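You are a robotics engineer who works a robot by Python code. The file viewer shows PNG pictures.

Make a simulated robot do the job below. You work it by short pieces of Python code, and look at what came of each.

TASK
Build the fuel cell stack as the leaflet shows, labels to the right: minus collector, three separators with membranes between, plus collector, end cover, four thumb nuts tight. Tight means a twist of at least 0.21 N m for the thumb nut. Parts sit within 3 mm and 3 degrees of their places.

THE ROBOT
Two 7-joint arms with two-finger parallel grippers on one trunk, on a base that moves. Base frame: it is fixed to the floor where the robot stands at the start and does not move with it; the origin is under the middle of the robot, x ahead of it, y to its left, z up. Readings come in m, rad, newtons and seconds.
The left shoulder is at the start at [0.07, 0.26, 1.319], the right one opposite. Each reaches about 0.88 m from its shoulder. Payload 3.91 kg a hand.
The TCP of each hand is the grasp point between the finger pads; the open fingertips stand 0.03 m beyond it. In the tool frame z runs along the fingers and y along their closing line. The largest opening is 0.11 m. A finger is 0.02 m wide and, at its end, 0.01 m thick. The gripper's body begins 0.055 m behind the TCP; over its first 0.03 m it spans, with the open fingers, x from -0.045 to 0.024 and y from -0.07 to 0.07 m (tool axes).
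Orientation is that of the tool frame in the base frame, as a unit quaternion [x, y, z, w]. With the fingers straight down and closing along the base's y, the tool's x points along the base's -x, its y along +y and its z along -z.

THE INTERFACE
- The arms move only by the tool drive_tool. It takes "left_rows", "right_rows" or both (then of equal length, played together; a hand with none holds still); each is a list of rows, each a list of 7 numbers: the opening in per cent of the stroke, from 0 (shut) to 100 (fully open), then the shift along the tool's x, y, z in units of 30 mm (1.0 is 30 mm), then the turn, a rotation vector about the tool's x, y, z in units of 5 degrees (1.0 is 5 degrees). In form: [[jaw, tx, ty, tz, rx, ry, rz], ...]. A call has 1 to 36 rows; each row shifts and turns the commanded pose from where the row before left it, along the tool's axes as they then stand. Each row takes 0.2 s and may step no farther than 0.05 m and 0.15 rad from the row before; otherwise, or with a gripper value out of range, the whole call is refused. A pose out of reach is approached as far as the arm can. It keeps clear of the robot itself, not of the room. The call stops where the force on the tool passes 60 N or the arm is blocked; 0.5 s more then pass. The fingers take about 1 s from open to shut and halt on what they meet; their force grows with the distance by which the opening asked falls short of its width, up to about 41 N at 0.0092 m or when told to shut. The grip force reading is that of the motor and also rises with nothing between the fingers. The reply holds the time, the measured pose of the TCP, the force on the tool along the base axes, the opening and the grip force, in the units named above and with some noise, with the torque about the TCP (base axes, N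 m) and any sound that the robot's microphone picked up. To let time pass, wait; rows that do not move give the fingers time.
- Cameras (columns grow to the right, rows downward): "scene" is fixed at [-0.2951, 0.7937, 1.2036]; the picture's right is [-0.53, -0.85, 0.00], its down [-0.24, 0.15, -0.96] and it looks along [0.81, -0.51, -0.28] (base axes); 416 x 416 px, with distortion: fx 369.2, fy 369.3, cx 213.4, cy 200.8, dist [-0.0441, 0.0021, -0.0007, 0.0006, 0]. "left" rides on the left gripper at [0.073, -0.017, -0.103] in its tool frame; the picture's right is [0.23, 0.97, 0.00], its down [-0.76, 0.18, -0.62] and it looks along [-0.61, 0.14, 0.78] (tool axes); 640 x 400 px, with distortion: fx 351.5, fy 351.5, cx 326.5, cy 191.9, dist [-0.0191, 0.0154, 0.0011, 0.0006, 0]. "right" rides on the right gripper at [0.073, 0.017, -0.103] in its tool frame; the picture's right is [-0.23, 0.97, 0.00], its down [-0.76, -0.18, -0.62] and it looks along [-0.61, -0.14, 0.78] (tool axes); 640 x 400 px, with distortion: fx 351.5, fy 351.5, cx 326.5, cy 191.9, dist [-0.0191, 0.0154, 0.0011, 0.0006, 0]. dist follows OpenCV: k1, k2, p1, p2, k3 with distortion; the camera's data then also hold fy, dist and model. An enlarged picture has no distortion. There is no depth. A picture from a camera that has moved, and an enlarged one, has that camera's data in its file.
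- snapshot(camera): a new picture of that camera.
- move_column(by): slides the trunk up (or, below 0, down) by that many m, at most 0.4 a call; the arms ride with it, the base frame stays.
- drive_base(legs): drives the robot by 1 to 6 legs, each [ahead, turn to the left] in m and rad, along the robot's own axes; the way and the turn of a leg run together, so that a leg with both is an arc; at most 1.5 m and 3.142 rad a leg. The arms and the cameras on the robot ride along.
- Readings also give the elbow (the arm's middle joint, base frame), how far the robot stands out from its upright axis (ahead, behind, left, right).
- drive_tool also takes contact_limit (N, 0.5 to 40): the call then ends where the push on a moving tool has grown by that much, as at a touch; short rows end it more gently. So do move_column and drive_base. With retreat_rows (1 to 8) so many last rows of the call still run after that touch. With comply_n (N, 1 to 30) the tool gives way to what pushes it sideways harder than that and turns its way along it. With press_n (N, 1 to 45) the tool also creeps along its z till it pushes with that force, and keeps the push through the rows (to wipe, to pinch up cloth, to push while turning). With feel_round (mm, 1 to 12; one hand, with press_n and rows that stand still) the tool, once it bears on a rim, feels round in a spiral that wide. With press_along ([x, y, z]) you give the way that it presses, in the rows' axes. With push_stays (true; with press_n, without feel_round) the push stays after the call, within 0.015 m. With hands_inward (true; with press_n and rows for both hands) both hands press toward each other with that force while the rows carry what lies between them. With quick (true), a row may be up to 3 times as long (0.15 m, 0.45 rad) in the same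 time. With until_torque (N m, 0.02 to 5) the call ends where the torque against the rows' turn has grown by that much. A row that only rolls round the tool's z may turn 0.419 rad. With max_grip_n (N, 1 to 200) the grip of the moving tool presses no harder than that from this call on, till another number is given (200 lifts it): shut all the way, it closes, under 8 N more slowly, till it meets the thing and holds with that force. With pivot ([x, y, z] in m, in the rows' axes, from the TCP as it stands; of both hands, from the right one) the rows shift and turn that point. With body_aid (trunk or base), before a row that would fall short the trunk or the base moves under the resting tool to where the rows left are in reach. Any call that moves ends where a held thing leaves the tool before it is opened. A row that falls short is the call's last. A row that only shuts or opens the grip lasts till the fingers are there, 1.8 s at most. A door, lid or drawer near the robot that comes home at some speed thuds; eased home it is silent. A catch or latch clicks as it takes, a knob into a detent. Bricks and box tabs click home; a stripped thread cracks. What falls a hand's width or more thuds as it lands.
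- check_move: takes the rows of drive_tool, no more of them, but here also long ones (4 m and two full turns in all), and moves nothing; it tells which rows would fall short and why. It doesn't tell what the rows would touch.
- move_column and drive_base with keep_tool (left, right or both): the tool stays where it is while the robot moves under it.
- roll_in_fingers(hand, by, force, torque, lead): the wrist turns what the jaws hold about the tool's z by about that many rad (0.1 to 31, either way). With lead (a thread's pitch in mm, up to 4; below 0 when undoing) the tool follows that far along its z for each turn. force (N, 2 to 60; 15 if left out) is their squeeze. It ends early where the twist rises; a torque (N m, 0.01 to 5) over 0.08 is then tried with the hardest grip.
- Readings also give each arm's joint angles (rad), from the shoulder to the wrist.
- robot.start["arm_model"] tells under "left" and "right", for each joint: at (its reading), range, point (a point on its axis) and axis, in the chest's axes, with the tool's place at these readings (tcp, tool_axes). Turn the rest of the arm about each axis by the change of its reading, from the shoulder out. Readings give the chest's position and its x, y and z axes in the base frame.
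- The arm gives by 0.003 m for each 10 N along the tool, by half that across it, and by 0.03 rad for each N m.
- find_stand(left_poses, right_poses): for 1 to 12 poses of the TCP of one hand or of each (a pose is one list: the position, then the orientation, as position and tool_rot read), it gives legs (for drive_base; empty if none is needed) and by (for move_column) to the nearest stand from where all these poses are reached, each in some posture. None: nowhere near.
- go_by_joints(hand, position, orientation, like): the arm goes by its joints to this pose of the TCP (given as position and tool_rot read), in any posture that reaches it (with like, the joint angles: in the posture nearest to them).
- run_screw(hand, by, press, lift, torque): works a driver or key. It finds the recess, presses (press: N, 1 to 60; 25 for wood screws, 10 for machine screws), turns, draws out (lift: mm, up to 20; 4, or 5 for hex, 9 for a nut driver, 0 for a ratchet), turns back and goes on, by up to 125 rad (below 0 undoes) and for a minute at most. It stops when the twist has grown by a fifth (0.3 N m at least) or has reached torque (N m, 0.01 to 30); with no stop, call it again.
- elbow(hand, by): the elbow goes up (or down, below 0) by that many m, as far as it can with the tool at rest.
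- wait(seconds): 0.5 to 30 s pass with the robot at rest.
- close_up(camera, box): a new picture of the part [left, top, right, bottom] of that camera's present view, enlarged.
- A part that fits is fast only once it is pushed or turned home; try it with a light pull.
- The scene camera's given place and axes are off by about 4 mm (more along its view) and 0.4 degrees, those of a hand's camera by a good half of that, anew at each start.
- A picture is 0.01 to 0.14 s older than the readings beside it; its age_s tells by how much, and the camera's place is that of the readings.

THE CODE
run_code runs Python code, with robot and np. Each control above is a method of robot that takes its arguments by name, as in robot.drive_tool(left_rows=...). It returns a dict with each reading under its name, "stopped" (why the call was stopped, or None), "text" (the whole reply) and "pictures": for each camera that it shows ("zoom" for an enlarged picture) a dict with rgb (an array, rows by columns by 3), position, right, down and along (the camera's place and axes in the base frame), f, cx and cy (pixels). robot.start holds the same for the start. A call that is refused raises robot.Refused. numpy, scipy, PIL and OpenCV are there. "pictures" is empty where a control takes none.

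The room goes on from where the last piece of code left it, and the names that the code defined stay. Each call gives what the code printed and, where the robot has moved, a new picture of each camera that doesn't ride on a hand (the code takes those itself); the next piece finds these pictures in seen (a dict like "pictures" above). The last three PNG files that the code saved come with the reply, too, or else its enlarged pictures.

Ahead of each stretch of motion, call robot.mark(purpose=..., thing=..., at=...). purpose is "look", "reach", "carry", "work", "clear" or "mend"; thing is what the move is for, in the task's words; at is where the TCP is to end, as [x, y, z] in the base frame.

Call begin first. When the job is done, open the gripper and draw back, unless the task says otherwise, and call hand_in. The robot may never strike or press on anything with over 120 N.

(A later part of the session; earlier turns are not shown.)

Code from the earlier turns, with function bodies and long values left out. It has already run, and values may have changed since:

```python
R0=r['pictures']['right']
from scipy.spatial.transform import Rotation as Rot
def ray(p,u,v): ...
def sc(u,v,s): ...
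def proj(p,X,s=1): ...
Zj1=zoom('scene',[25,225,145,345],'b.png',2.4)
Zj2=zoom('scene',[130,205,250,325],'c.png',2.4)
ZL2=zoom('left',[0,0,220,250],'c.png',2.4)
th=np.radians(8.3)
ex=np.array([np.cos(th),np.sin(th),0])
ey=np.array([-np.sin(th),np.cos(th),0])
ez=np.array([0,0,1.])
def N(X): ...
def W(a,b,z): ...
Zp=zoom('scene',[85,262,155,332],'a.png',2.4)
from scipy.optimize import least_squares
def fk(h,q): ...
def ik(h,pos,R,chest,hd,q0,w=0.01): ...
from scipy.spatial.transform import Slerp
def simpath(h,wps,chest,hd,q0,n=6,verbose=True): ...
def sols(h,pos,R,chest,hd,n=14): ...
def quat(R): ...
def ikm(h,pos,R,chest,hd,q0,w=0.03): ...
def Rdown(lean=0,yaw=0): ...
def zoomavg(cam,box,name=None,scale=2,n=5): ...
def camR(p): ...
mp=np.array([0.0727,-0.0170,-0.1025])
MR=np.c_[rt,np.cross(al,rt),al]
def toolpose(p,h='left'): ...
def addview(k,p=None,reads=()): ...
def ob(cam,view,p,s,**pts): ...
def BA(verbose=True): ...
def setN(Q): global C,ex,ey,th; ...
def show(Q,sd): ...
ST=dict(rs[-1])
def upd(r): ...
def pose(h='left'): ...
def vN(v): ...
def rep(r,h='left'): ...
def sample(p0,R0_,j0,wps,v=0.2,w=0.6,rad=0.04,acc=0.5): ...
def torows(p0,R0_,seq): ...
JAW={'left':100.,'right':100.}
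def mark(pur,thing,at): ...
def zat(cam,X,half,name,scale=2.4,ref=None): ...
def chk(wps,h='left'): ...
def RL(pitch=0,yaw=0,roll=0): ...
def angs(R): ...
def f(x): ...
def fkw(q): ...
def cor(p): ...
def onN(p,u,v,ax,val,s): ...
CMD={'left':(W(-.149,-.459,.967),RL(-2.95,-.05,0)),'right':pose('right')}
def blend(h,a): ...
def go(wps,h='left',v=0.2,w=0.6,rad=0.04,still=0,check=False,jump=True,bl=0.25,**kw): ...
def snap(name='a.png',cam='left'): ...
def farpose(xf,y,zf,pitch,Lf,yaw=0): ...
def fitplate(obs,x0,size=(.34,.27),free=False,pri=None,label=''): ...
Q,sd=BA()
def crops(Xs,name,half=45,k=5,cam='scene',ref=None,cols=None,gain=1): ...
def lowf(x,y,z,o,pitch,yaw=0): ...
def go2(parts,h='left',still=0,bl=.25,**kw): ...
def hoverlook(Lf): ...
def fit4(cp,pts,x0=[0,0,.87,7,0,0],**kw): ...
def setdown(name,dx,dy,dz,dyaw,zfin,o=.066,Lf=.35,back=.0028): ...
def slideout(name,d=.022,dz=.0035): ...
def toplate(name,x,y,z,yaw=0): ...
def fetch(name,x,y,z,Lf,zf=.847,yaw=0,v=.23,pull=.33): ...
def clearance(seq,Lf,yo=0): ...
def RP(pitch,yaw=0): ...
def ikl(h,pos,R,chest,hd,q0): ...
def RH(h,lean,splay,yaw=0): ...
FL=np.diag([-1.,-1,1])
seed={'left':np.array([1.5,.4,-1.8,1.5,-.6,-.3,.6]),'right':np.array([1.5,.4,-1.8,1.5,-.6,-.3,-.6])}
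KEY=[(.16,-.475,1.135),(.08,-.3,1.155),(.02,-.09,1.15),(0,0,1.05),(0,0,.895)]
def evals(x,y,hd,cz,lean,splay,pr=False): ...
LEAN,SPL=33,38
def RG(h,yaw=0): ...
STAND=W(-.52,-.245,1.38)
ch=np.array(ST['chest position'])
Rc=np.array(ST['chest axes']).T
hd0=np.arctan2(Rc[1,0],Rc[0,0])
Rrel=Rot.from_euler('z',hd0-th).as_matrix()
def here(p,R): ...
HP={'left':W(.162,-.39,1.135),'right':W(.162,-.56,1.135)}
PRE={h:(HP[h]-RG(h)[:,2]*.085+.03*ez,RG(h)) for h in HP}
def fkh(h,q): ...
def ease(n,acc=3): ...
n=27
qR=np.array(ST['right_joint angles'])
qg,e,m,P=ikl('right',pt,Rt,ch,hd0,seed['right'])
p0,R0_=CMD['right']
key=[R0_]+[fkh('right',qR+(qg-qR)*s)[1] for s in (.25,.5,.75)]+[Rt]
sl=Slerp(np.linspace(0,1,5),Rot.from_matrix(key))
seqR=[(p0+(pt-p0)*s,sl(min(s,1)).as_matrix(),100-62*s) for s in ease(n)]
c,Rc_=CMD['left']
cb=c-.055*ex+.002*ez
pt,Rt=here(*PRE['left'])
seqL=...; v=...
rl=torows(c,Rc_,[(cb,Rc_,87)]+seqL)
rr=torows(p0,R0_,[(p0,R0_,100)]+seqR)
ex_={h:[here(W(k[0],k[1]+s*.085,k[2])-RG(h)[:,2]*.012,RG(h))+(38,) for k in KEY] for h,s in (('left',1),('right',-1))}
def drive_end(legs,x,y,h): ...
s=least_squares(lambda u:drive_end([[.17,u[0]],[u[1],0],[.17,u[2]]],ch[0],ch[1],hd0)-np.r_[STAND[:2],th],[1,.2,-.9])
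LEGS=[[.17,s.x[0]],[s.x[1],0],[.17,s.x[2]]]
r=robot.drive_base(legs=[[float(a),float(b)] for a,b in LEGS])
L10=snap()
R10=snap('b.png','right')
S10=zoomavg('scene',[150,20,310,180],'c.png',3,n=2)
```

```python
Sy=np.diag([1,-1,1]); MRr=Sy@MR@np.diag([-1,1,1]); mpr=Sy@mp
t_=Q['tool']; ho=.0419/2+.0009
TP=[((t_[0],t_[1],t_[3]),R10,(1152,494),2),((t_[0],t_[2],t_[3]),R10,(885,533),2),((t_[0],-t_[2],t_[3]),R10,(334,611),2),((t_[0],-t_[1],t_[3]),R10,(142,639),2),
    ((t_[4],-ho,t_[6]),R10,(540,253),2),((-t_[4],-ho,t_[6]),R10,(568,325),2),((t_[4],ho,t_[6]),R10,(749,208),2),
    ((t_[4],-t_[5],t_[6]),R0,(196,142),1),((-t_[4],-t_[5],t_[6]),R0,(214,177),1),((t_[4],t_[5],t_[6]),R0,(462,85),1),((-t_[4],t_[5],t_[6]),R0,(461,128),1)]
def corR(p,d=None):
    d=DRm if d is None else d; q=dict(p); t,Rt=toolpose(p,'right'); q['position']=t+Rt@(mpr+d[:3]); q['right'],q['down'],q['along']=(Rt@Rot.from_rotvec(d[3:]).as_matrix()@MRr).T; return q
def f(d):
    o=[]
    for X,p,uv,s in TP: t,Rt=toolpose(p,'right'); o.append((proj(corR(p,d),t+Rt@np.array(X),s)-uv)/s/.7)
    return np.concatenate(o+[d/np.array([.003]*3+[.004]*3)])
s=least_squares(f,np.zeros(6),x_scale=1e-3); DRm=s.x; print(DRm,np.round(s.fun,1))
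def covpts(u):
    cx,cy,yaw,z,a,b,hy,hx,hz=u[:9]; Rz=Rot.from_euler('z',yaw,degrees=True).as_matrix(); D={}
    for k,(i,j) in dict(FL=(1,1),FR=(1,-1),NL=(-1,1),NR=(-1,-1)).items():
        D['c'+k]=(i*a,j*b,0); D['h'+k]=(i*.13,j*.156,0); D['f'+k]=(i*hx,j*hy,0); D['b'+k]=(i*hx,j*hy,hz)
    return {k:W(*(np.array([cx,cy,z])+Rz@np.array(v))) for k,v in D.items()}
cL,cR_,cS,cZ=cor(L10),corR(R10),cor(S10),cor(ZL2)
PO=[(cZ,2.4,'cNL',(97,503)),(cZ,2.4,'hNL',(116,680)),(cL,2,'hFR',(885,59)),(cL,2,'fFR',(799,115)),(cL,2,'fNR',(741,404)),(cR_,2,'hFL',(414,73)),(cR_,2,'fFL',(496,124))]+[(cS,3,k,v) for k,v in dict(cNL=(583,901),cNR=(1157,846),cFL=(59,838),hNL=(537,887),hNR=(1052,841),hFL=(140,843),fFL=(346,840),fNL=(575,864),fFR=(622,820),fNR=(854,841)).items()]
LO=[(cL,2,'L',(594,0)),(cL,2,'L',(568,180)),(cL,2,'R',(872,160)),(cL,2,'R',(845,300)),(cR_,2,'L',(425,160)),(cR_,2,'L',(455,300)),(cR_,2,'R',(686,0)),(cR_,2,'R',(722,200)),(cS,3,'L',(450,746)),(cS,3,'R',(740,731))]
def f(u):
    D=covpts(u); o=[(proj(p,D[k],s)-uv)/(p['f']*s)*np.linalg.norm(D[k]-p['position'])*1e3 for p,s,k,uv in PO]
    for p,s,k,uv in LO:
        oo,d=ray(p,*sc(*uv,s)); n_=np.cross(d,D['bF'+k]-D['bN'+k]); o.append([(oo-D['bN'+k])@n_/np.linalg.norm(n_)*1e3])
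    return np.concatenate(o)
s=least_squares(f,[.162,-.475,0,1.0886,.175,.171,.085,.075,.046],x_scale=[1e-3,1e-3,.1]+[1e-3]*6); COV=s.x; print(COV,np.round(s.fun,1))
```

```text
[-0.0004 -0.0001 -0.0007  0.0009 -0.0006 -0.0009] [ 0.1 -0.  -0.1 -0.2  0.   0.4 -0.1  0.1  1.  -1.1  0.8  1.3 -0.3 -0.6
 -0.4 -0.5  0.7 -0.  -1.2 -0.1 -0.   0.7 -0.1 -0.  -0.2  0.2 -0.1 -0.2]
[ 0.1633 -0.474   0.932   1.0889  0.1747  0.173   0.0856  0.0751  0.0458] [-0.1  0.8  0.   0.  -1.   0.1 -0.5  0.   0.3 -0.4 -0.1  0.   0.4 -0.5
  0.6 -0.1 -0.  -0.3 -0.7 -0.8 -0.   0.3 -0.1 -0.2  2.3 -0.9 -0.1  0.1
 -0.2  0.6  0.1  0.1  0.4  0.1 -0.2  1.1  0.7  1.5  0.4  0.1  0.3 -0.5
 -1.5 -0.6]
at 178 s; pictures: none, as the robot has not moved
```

```python
D=covpts(COV); HH=('left','right')
for h in HH: CMD[h]=pose(h)
BAR={'left':(D['bFL']+D['bNL'])/2,'right':(D['bFR']+D['bNR'])/2}
def both(seqs,still=0,bl=.25,**kw):
    rows={h+'_rows':torows(*CMD[h],seqs[h])+[[float(seqs[h][-1][2])]+[0.]*6]*still for h in HH}
    t=robot.check_move(**rows)['text']; assert t.startswith('every'),t
    r=robot.drive_tool(**rows,**kw)
    for h in HH: rep(r,h); CMD[h]=seqs[h][-1][:2]; JAW[h]=seqs[h][-1][2]; blend(h,1 if r['stopped'] else bl)
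    return r
seqs={}
for h in HH:
    R=RG(h,COV[2]); g=BAR[h]-R[:,2]*.012
    seqs[h]=sample(*CMD[h],38,[(g-R[:,2]*.045,R,38,.03),(g,R,38)],v=.08)
n=max(len(s) for s in seqs.values())
for h in HH: seqs[h]+=seqs[h][-1:]*(n-len(seqs[h]))
mark('reach','end cover',seqs['left'][-1][0])
r=both(seqs,bl=.5)
L11=snap(); R11=snap('b.png','right'); S11=zoomavg('scene',[175,70,285,160],'c.png',3,n=2)
```

```text
t 179.8 stop None N [ 0.1551 -0.3808  1.1421] pitch,yaw,roll [ 41.11 -42.64  34.85] w 0.0435 g 0.2 F [ 1.5  0.5 -0.4] M [-0.01  0.02 -0.02] q [ 1.26 -0.03 -1.21  1.16 -0.82 -0.6  -0.68]
    ["left joints allow a turn about the tool's z of: [3.316, -2.443]", "right joints allow a turn about the tool's z of: [4.014, -2.443]"]
t 179.8 stop None N [ 0.1572 -0.5656  1.1422] pitch,yaw,roll [ 41.31  44.37 145.01] w 0.0419 g 0.1 F [-0.4 -0.6 -0.3] M [0.   0.02 0.01] q [ 1.72  0.89 -2.09  1.51 -0.32  0.2  -0.63]
    ["left joints allow a turn about the tool's z of: [3.316, -2.443]", "right joints allow a turn about the tool's z of: [4.014, -2.443]"]
at 180 s; pictures: scene, a.png, b.png, c.png
```

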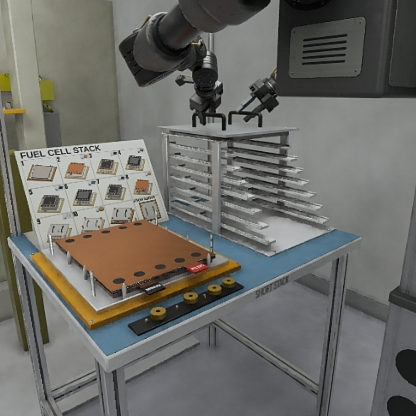

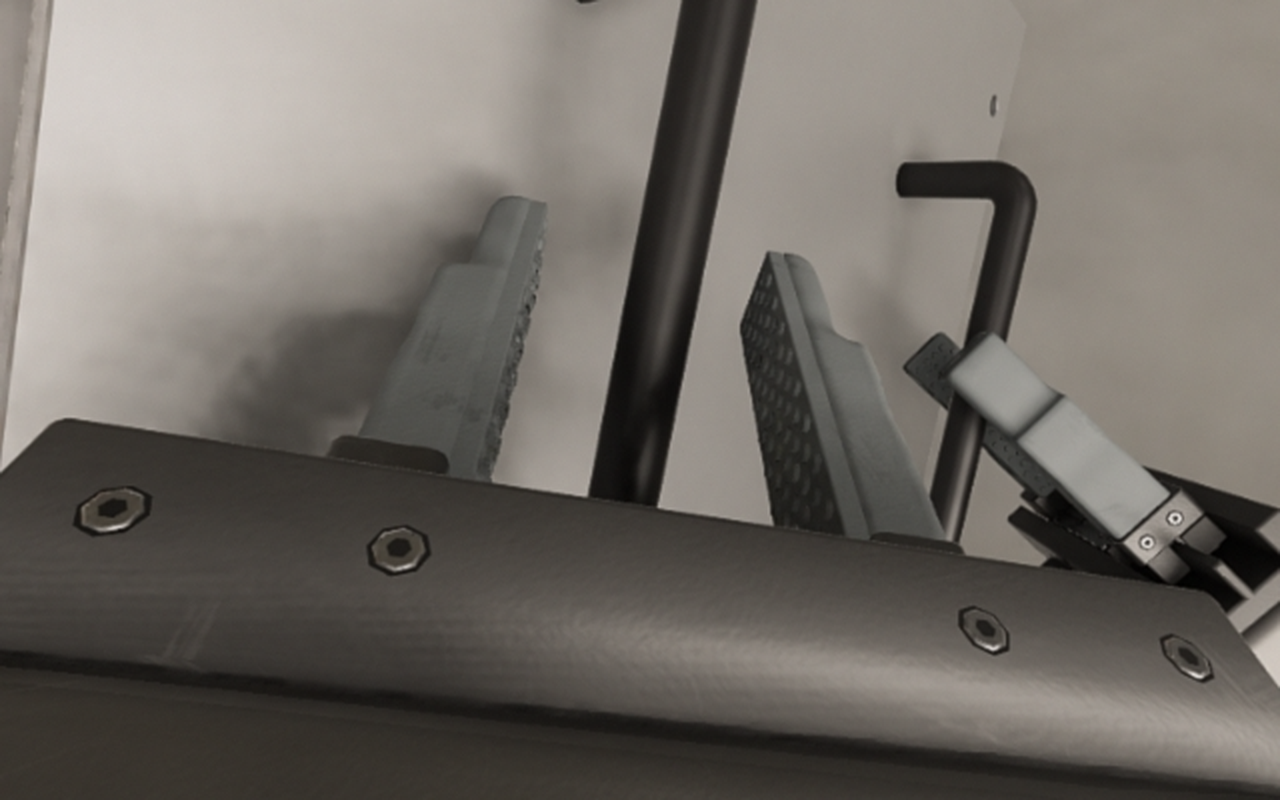

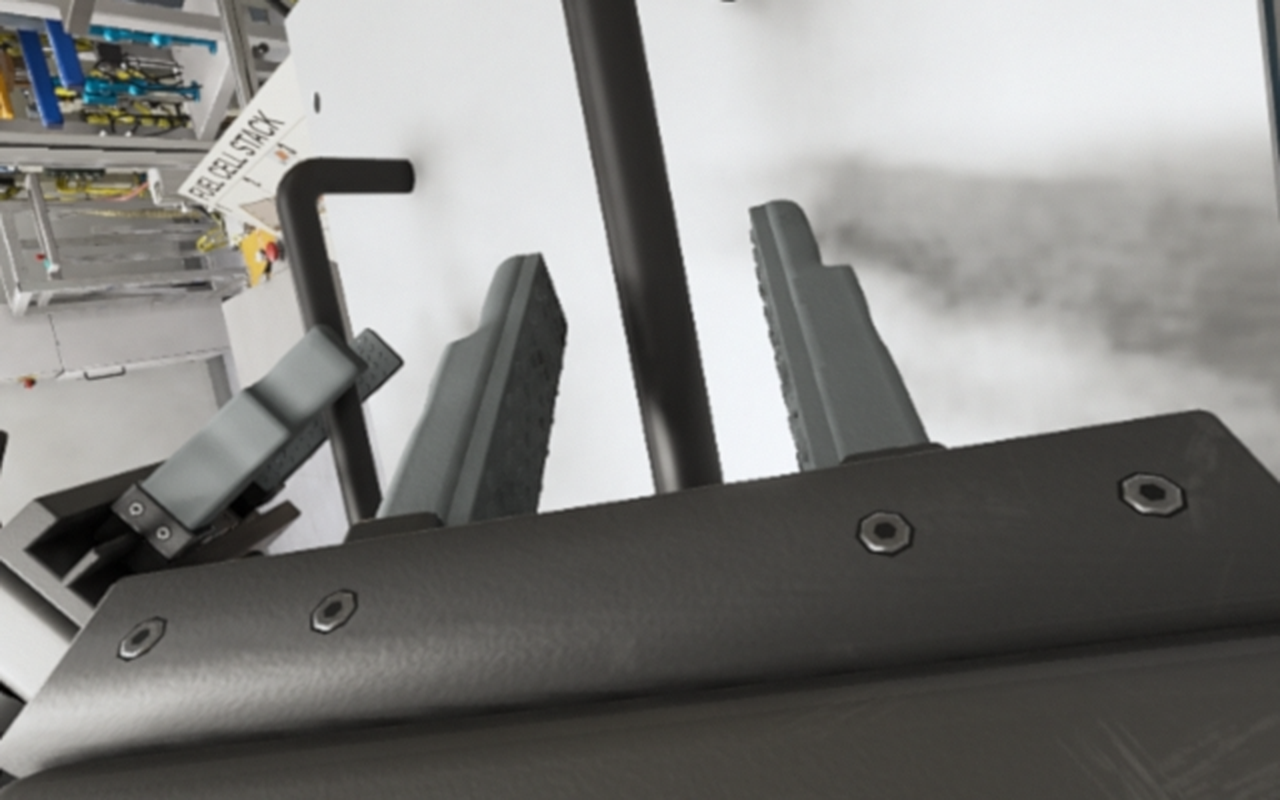

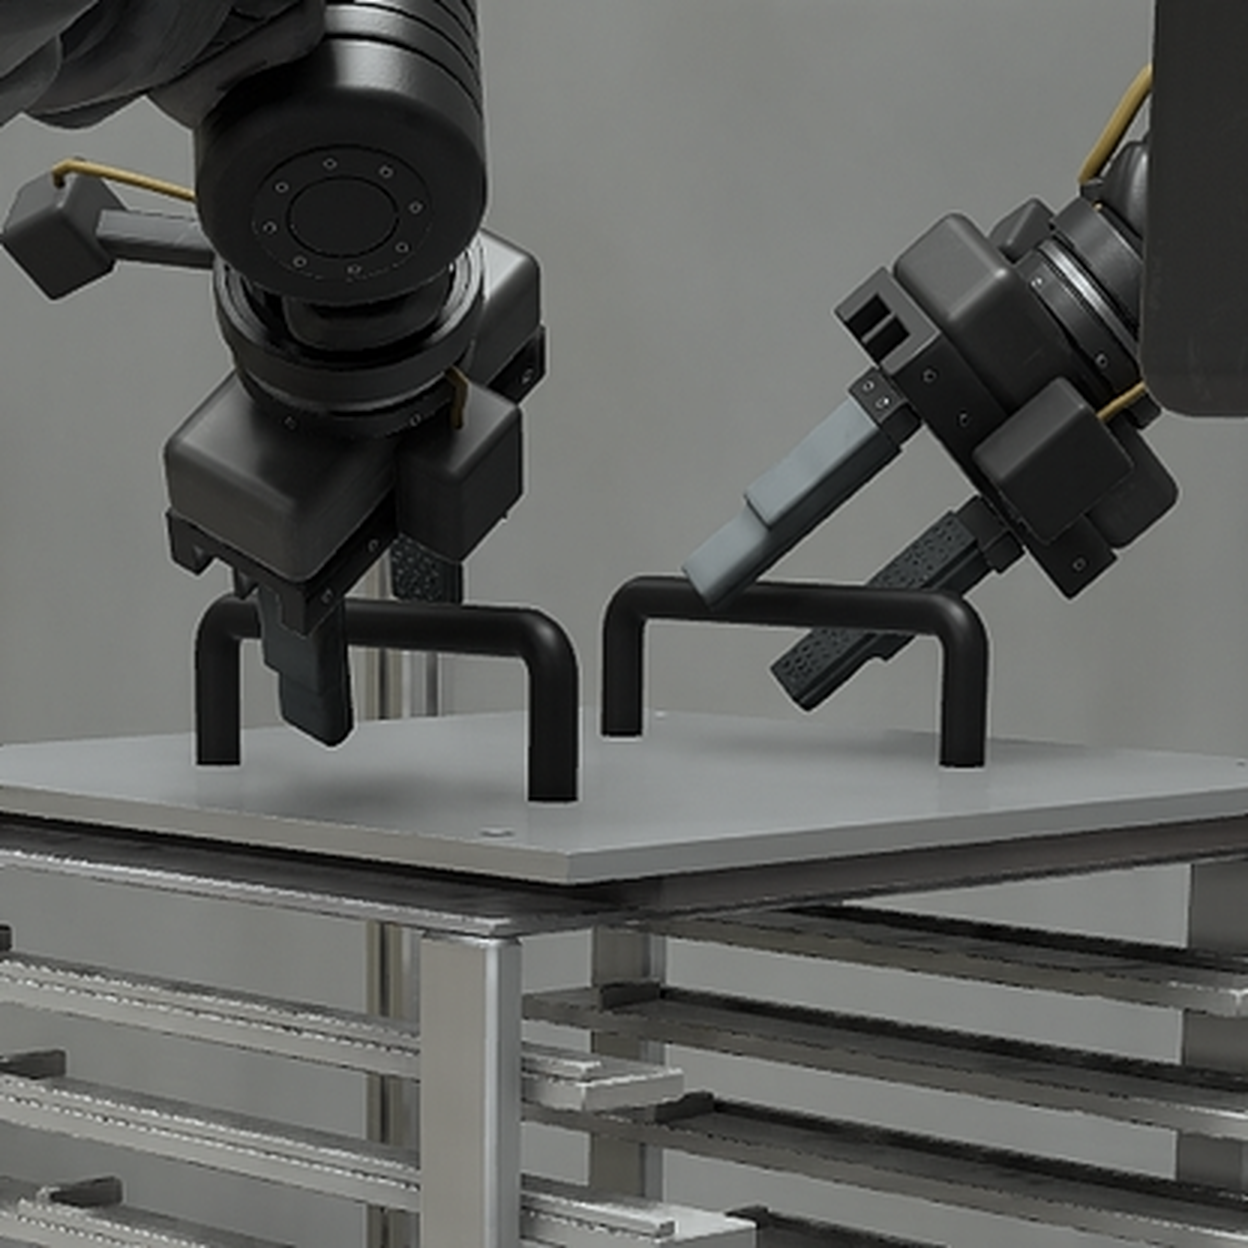

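```python
off={}
for h,p,c_,uv in (('left',L11,cor(L11),(670,250)),('right',R11,corR(R11),(648,250))):
    t,Rt=toolpose(p,h); o,d=ray(c_,*sc(*uv,2)); o=Rt.T@(o-t); d=Rt.T@d; b=Rt.T@ex; n_=np.cross(b,[0,1,0]); X=o+d*((np.array([0,0,.012])-o)@n_)/(d@n_); off[h]=X[1]; print(h,X)
r=both({h:[(CMD[h][0]+CMD[h][1][:,1]*np.clip(off[h],-.002,.002),CMD[h][1],0)] for h in HH},still=2)
GR={h:CMD[h] for h in HH}; CV0=(W(COV[0],COV[1],COV[3]),Rot.from_euler('z',COV[2],degrees=True).as_matrix()); CV=CV0
def covmove(wps,v=.1,w=.3,acc=.6,still=2,**kw):
    global CV
    seq=sample(*CV,0,wps,v=v,w=w,acc=acc)
    seqs={h:[(p+R@CV[1].T@(CMD[h][0]-CV[0]),R@CV[1].T@CMD[h][1],0) for p,R,j in seq] for h in HH}
    r=both(seqs,still=still,bl=0,**kw); CV=seq[-1][:2]; return r
mark('carry','end cover',W(-.007,.092,.9))
r=covmove([(CV[0]+.022*ez,CV[1],0)],v=.03,still=3)
L12=snap(); S12=zoomavg('scene',[150,60,310,180],'c.png',3,n=2)
```

```text
left [0.0104 0.0016 0.0189]
right [0.0103 0.0013 0.0186]
t 180.6 stop None N [ 0.1569 -0.3822  1.1417] pitch,yaw,roll [ 41.31 -42.46  35.06] w 0.0134 g 41.0 F [0.9 1.6 0.6] M [ 0.   -0.12  0.02] q [ 1.26 -0.04 -1.21  1.16 -0.82 -0.6  -0.68]
    ['left_mean force: [1.57, 1.08, -0.09]', 'right_mean force: [-0.52, -0.58, 0.1]', "left joints allow a turn about the tool's z of: [3.316, -2.443]", "right joints allow a turn about the tool's z of: [4.014, -2.443]"]
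t 180.6 stop None N [ 0.157  -0.5661  1.1429] pitch,yaw,roll [ 41.31  44.37 145.01] w 0.014 g 41.0 F [-1.3 -1.1  1.6] M [0.06 0.13 0.24] q [ 1.72  0.9  -2.09  1.51 -0.32  0.2  -0.63]
    ['left_mean force: [1.57, 1.08, -0.09]', 'right_mean force: [-0.52, -0.58, 0.1]', "left joints allow a turn about the tool's z of: [3.316, -2.443]", "right joints allow a turn about the tool's z of: [4.014, -2.443]"]
t 182.7 stop None N [ 0.16   -0.3843  1.1635] pitch,yaw,roll [ 41.84 -42.87  34.69] w 0.0134 g 41.0 F [ -1.4   2.4 -17. ] M [ 0.07  0.15 -0.15] q [ 1.3  -0.04 -1.18  1.16 -0.89 -0.6  -0.64]
    ['left_mean force: [-1.04, 1.55, -17.39]', 'right_mean force: [0.82, -1.81, -17.85]', "left joints allow a turn about the tool's z of: [3.491, -2.443]", "right joints allow a turn about the tool's z of: [3.84, -2.618]"]
t 182.7 stop None N [ 0.1612 -0.5685  1.1592] pitch,yaw,roll [ 41.85  44.4  145.16] w 0.0139 g 40.6 F [  0.3  -2.  -18.1] M [-0.16  0.05 -0.01] q [ 1.78  0.89 -2.12  1.52 -0.34  0.21 -0.6 ]
    ['left_mean force: [-1.04, 1.55, -17.39]', 'right_mean force: [0.82, -1.81, -17.85]', "left joints allow a turn about the tool's z of: [3.491, -2.443]", "right joints allow a turn about the tool's z of: [3.84, -2.618]"]
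at 183 s; pictures: scene, a.png, c.png
```

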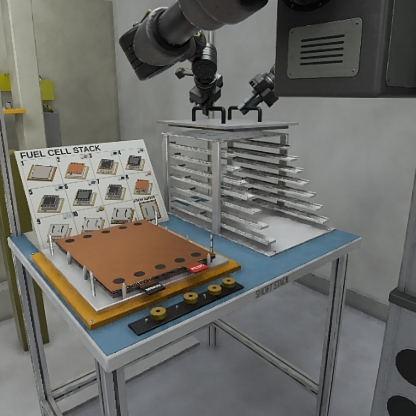

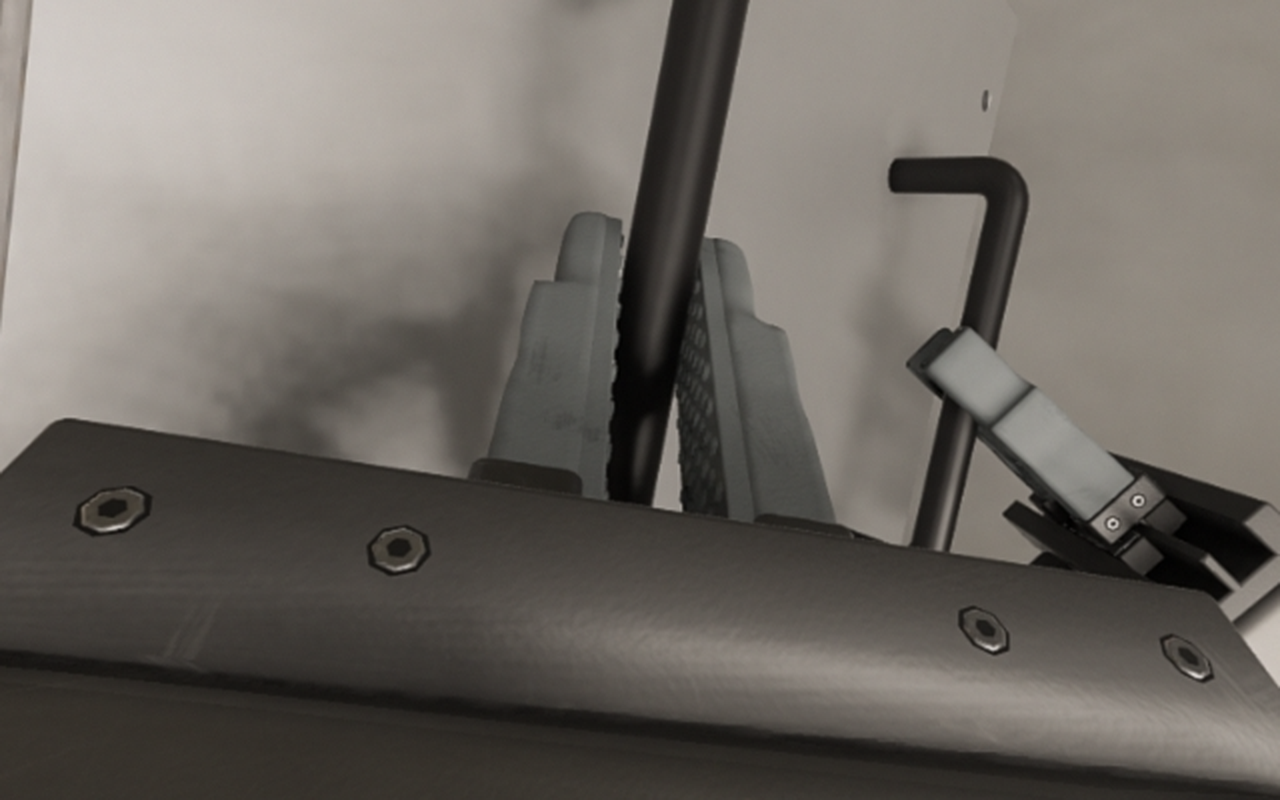

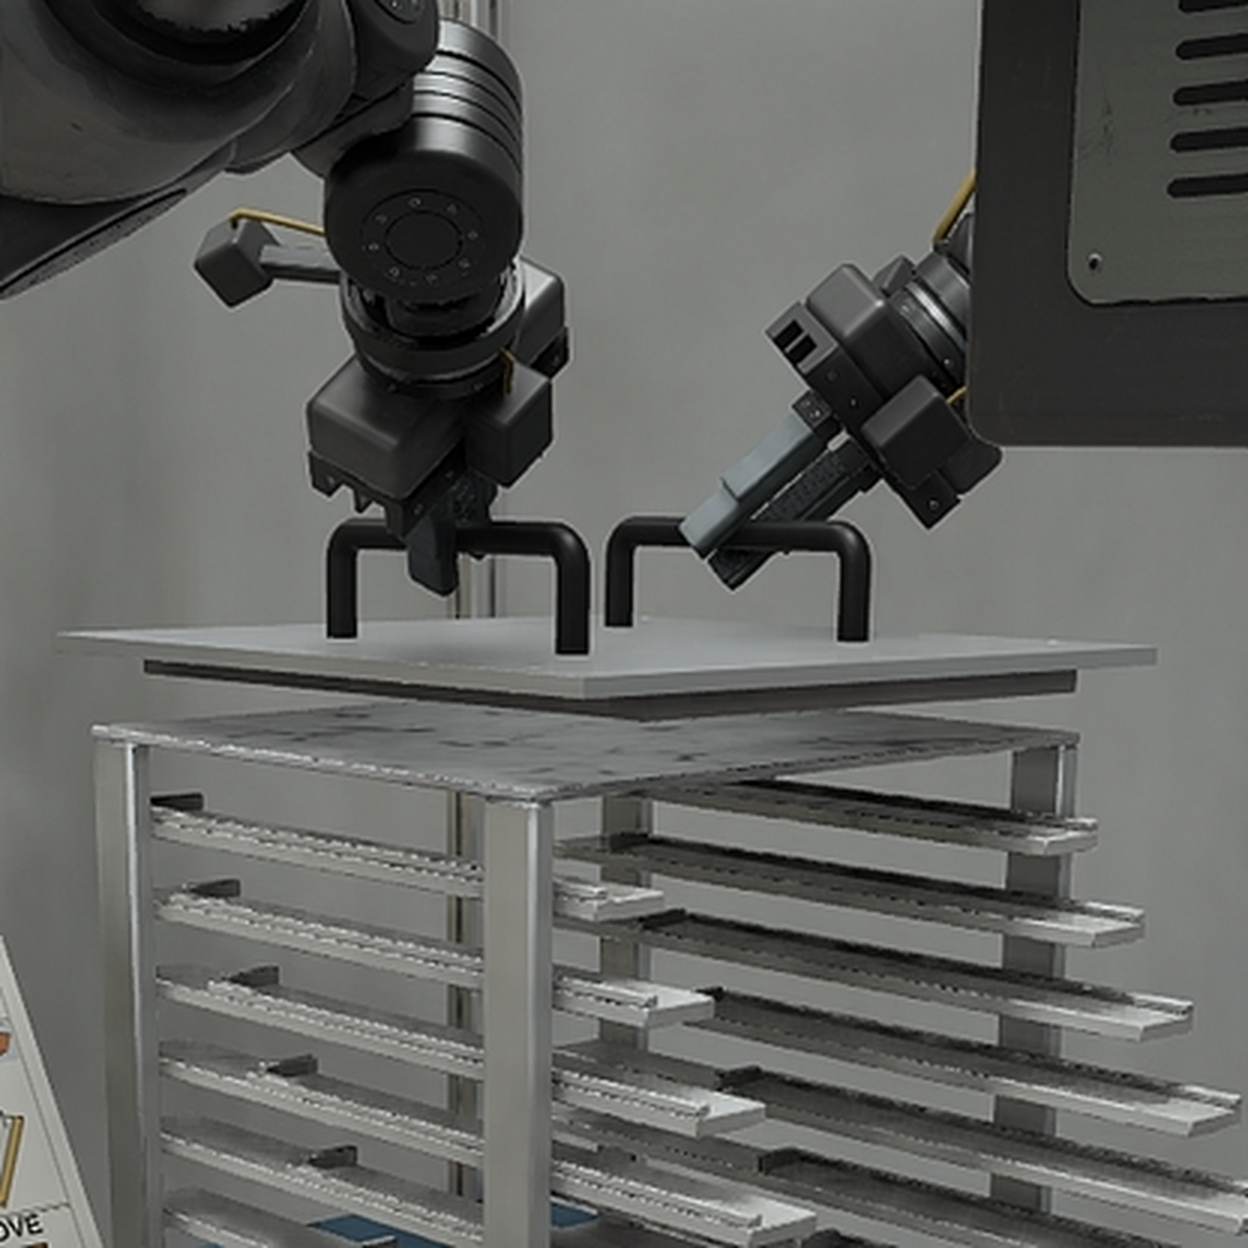

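```python
Rfix=Rot.from_rotvec(-ex*np.radians(.8)).as_matrix()
r=covmove([(W(.13,-.40,1.124),Rfix,0),(W(.01,-.04,1.122),Rfix,0,.07),(W(0,0,1.02),np.eye(3),0,.05),(W(0,0,.892),np.eye(3),0)],v=.12,acc=.8,still=3)
print(N(r['left_elbow']),N(r['right_elbow']))
L12=snap(); R12=snap('b.png','right'); S12=zoomavg('scene',[25,140,245,340],'c.png',3,n=2)
```

```text
t 190.0 stop None N [-0.0051  0.0945  0.9452] pitch,yaw,roll [ 41.59 -43.81  34.24] w 0.0134 g 41.4 F [  0.5   4.4 -18. ] M [0.01 0.18 0.06] q [ 0.46  1.08 -0.95  1.74 -0.43 -0.1  -1.2 ]
    ['left_mean force: [-0.03, 4.11, -17.81]', 'right_mean force: [-0.46, -4.35, -18.29]', "left joints allow a turn about the tool's z of: [1.92, -4.538]", "right joints allow a turn about the tool's z of: [3.316, -3.316]"]
t 190.0 stop None N [-0.0027 -0.0901  0.9438] pitch,yaw,roll [ 41.52  43.26 144.78] w 0.0139 g 41.3 F [ -0.4  -3.6 -17.7] M [-0.05  0.04  0.15] q [ 1.29 -0.12 -2.18  1.45 -0.22 -0.75 -0.16]
    ['left_mean force: [-0.03, 4.11, -17.81]', 'right_mean force: [-0.46, -4.35, -18.29]', "left joints allow a turn about the tool's z of: [1.92, -4.538]", "right joints allow a turn about the tool's z of: [3.316, -3.316]"]
[-0.3429  0.3372  1.2067] [-0.0979 -0.4337  1.2619]
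at 190 s; pictures: scene, a.png, b.png, c.png
```

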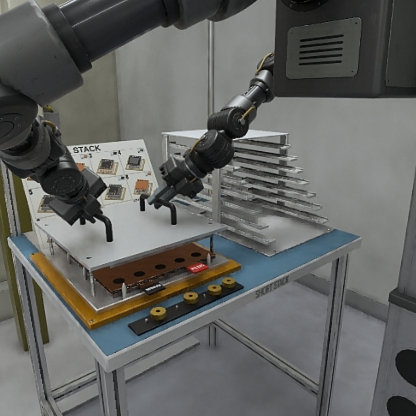

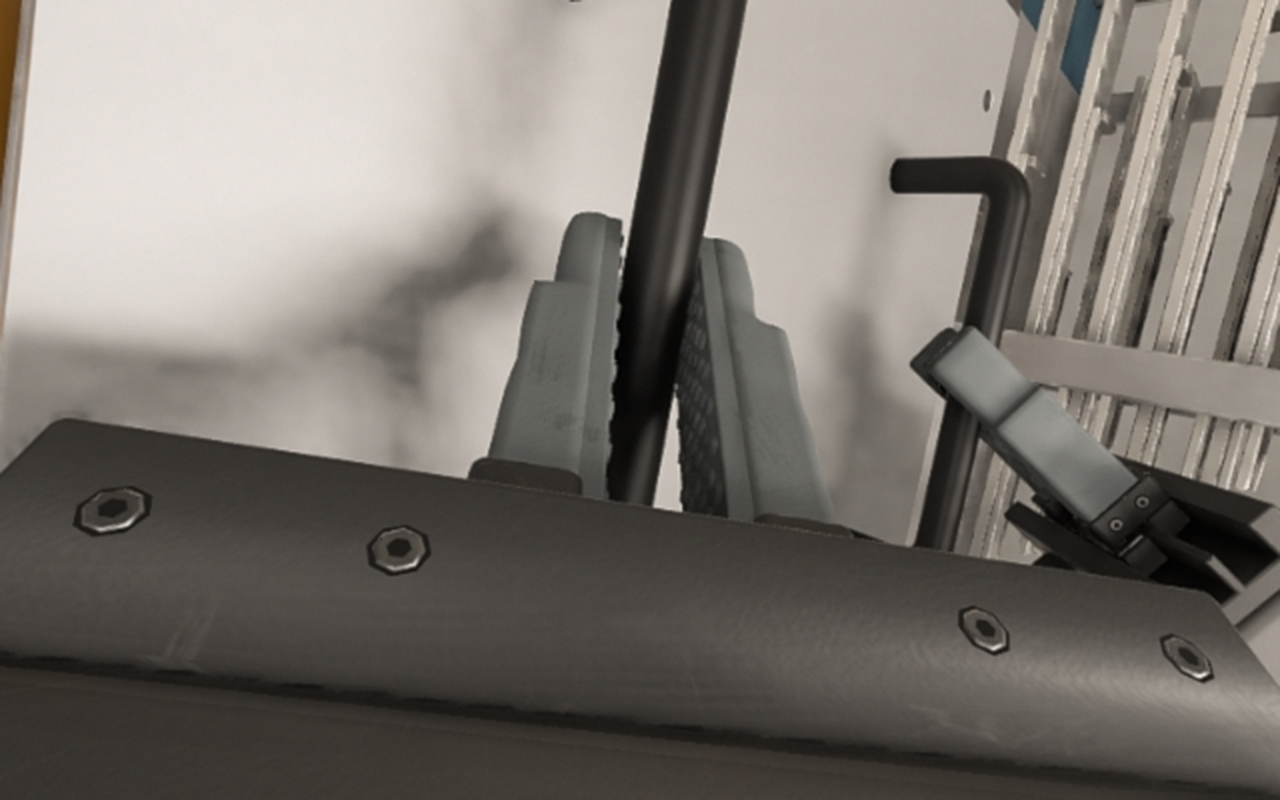

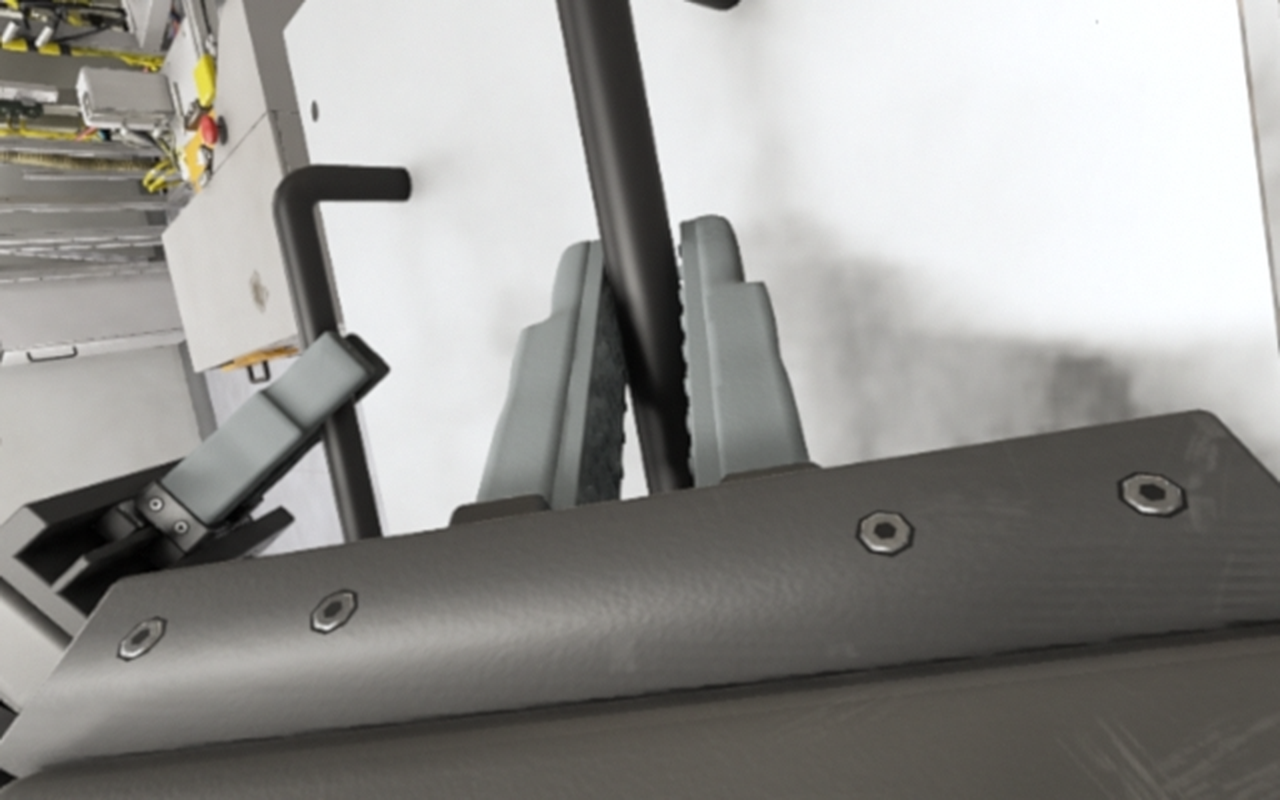

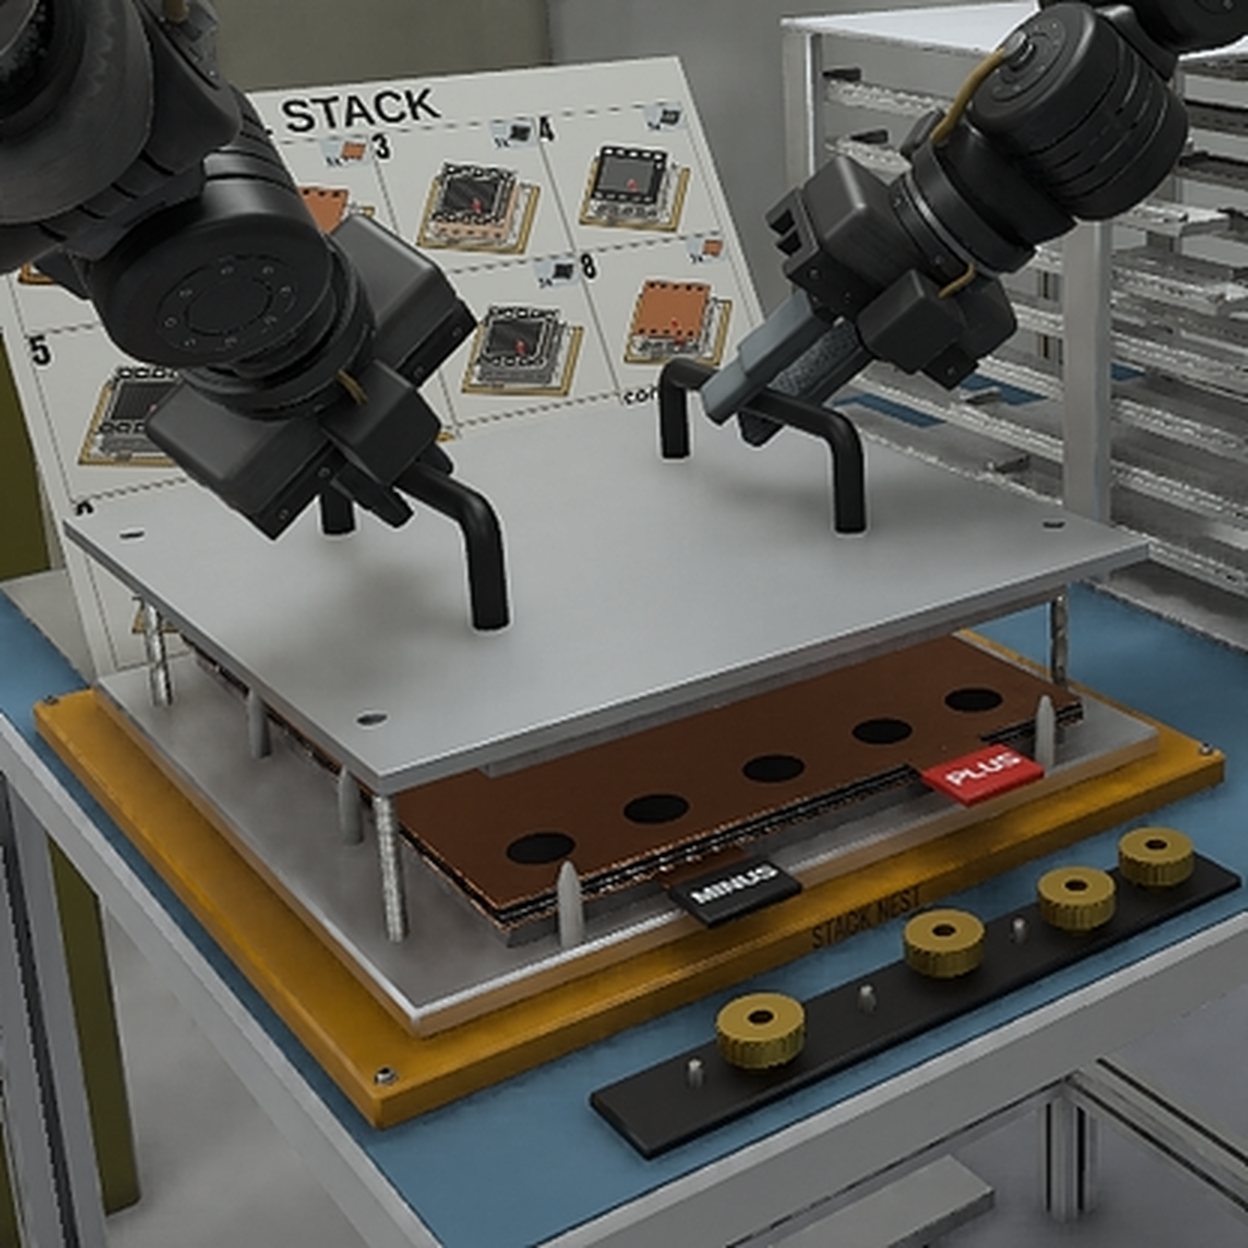

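```python
def covlook(z):
    return crops([W(.13,.156,z),W(-.13,.156,z),W(-.13,-.156,z),W(.175,.172,z),W(-.175,.172,z),W(-.175,-.172,z)],'a.png',half=36,k=6,gain=1.3)
cp=covlook(.891)
```

```text
at 190 s; pictures: a.png
```

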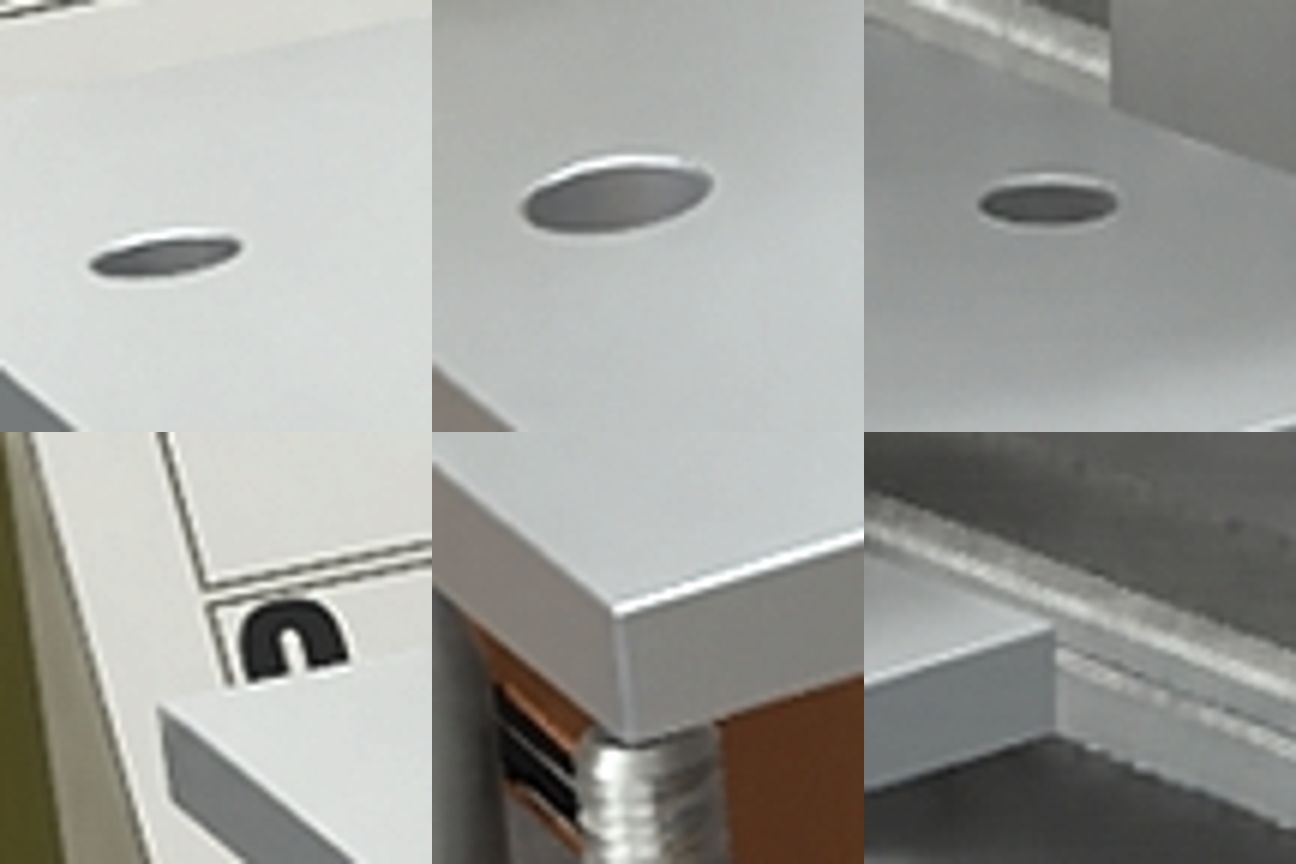

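```python
def covfit(PO,z0):
    def pts(u):
        R=Rot.from_euler('ZYX',[u[4],u[3],u[5]],degrees=True).as_matrix(); D={}
        for k,(i,j) in dict(FL=(1,1),FR=(1,-1),NL=(-1,1),NR=(-1,-1)).items(): D['c'+k]=(i*u[6],j*u[7],0); D['h'+k]=(i*.1298,j*.1562,0); D['f'+k]=(i*.0751,j*.0856,0)
        return {k:W(*(u[:3]+R@np.array(v))) for k,v in D.items()}
    def f(u):
        D=pts(u); return np.concatenate([(proj(p,D[k],s)-uv)/(p['f']*s)*np.linalg.norm(D[k]-p['position'])*1e3/sg for p,s,k,uv,sg in PO]+[(u[6:]-[.175,.1725])/.001])
    s=least_squares(f,[0,0,z0,0,0,0,.175,.1725],x_scale=[1e-3]*3+[.1]*3+[1e-3]*2); print('x,y,z,pitch,yaw,roll',s.x,'sd',np.sqrt(np.diag(np.linalg.inv(s.jac.T@s.jac))),np.round(s.fun,1))
    D=pts(s.x); print({k:N(D[k]) for k in D if k[0]=='h'}); return s.x
def sobs(cp,uvs): return [(cor(cp[i]),6,k,uv,.15) for i,(k,uv) in enumerate(zip(['hFL','hNL','hNR','cFL','cNL','cNR'],uvs)) if uv]
so=sobs(cp,[(166,254),(618,195),(1048,202),(158,706),(618,610),(1055,628)])
u=covfit(so,.891)
u=covfit(so+[(cor(L12),2,'hFR',(988,100),1),(cor(L12),2,'fFR',(896,176),1),(corR(R12),2,'hFL',(314,111),1),(corR(R12),2,'fFL',(405,184),1),(corR(R12),2,'cFL',(284,33),1)],.891)
```

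```text
x,y,z,pitch,yaw,roll [0.0005 0.0028 0.8904 0.9195 0.4901 0.269  0.1747 0.1726] sd [0.0004 0.0002 0.0002 0.0325 0.0264 0.0288 0.0002 0.0001] [ 0.5  1.8 -0.1 -0.   0.4  1.  -0.4 -1.7  0.  -0.1 -0.4 -1.1 -0.3  0.1]
{'hFL': array([0.129 , 0.1601, 0.8891]), 'hFR': array([ 0.1316, -0.1523,  0.8876]), 'hNL': array([-0.1306,  0.1579,  0.8932]), 'hNR': array([-0.1279, -0.1545,  0.8918])}
x,y,z,pitch,yaw,roll [0.001  0.0026 0.8903 0.9035 0.4812 0.2495 0.1748 0.1726] sd [0.0003 0.0001 0.0001 0.0314 0.0254 0.028  0.0002 0.0001] [ 1.2  1.5 -0.1 -0.1 -0.5  0.7 -0.3 -2.1 -0.1  0.3 -0.5 -1.2 -2.3 -0.2
 -0.7 -0.6  1.1  1.7 -0.   0.8  0.4  0.5 -0.2  0.1]
{'hFL': array([0.1295, 0.1599, 0.8889]), 'hFR': array([ 0.1321, -0.1525,  0.8876]), 'hNL': array([-0.1301,  0.1577,  0.893 ]), 'hNR': array([-0.1275, -0.1547,  0.8917])}
at 190 s; pictures: none, as the robot has not moved
```

```python
print(onN(Zp,94,132,2,.8629,2.4),onN(Zj1,216,83,2,.8629,2.4),onN(Zj2,677,241,2,.8629,2.4))
Nn=np.c_[ex,ey,ez]
def covcorr(u,z):
    Rm=Nn@Rot.from_euler('ZYX',[u[4],u[3],u[5]],degrees=True).as_matrix()@Nn.T
    return (CV[0]+W(0,0,z)-W(*u[:3]),Rm.T@CV[1],0)
r=covmove([covcorr(u,.876)],v=.02,w=.03,still=3)
L12=snap(None); R12=snap(None,'right'); cp=covlook(.876)
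```

```text
[-0.1292  0.156   0.8629] [0.1278 0.1568 0.8629] [-0.1301 -0.156   0.8629]
t 192.1 stop None N [-0.0063  0.0921  0.931 ] pitch,yaw,roll [ 41.06 -43.71  34.94] w 0.0134 g 41.2 F [  0.5   4.8 -17.5] M [ 0.03  0.24 -0.01] q [ 0.44  1.05 -0.96  1.71 -0.39 -0.09 -1.24]
    ['left_mean force: [0.02, 4.58, -17.22]', 'right_mean force: [0.19, -4.94, -18.31]', "left joints allow a turn about the tool's z of: [1.92, -4.538]", "right joints allow a turn about the tool's z of: [3.142, -3.142]"]
t 192.1 stop None N [-0.0072 -0.0914  0.9305] pitch,yaw,roll [ 41.13  42.39 144.16] w 0.0139 g 41.2 F [ -0.9  -5.3 -18.1] M [-0.07 -0.02  0.12] q [ 1.23 -0.1  -2.15  1.43 -0.18 -0.77 -0.25]
    ['left_mean force: [0.02, 4.58, -17.22]', 'right_mean force: [0.19, -4.94, -18.31]', "left joints allow a turn about the tool's z of: [1.92, -4.538]", "right joints allow a turn about the tool's z of: [3.142, -3.142]"]
at 192 s; pictures: scene, a.png
```

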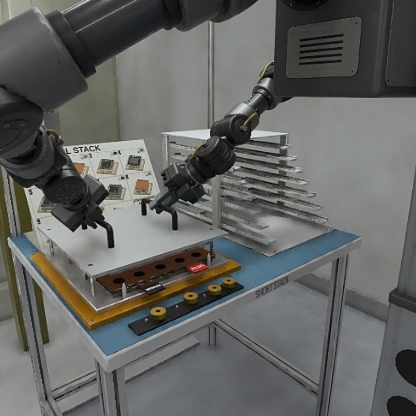

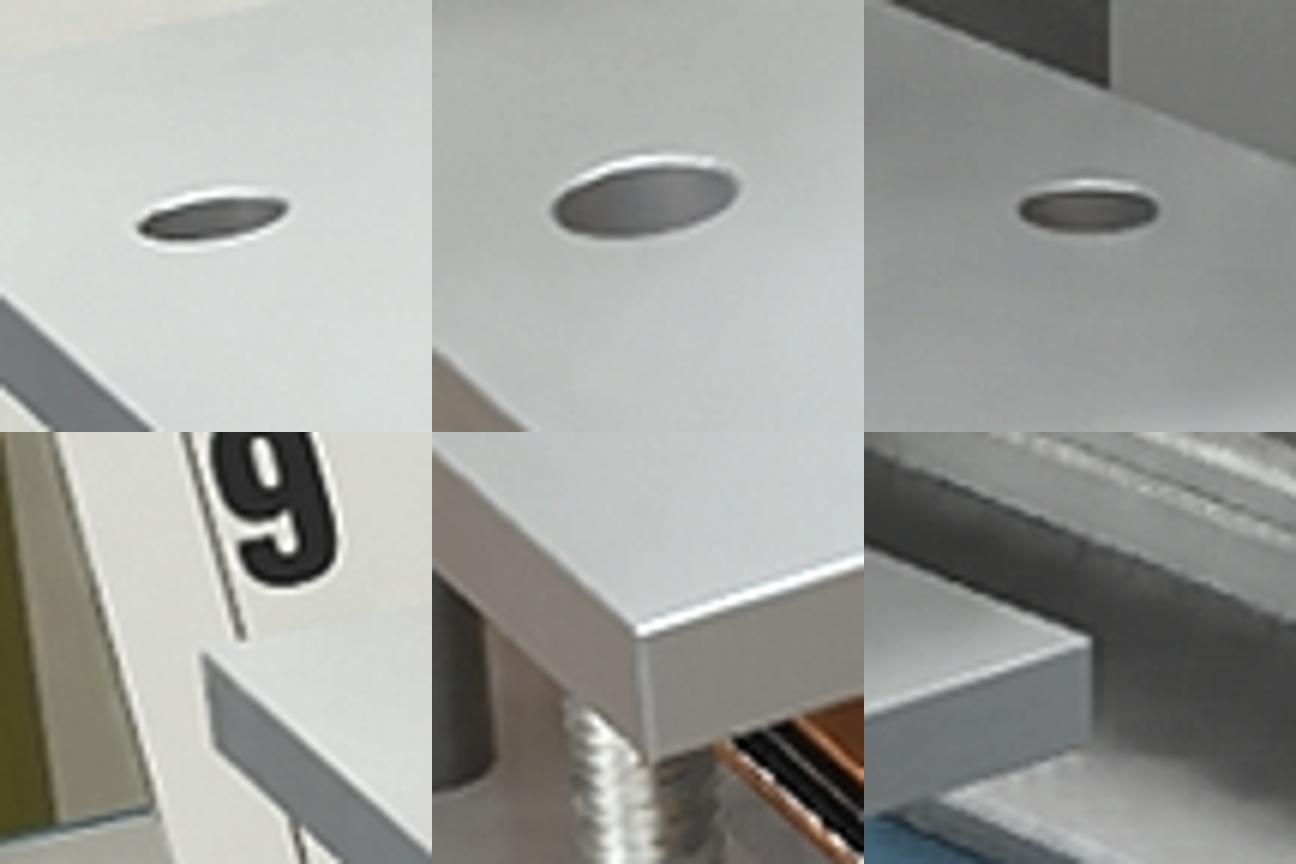

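```python
so=sobs(cp,[(213,216),(645,199),(1088,209),(203,653),(642,633),(1091,640)])
u=covfit(so,.876)
```

```text
x,y,z,pitch,yaw,roll [-0.0011  0.0006  0.8769  0.1837  0.0689  0.13    0.1748  0.1725] sd [0.0004 0.0002 0.0002 0.0334 0.0263 0.0292 0.0002 0.0001] [ 0.2  1.7  0.4  0.1  0.3 -0.  -0.2 -1.4 -0.4 -0.2 -0.3 -0.1 -0.2 -0. ]
{'hFL': array([0.1285, 0.1569, 0.8768]), 'hFR': array([ 0.1289, -0.1555,  0.8761]), 'hNL': array([-0.1311,  0.1566,  0.8777]), 'hNR': array([-0.1307, -0.1558,  0.877 ])}
at 192 s; pictures: none, as the robot has not moved
```

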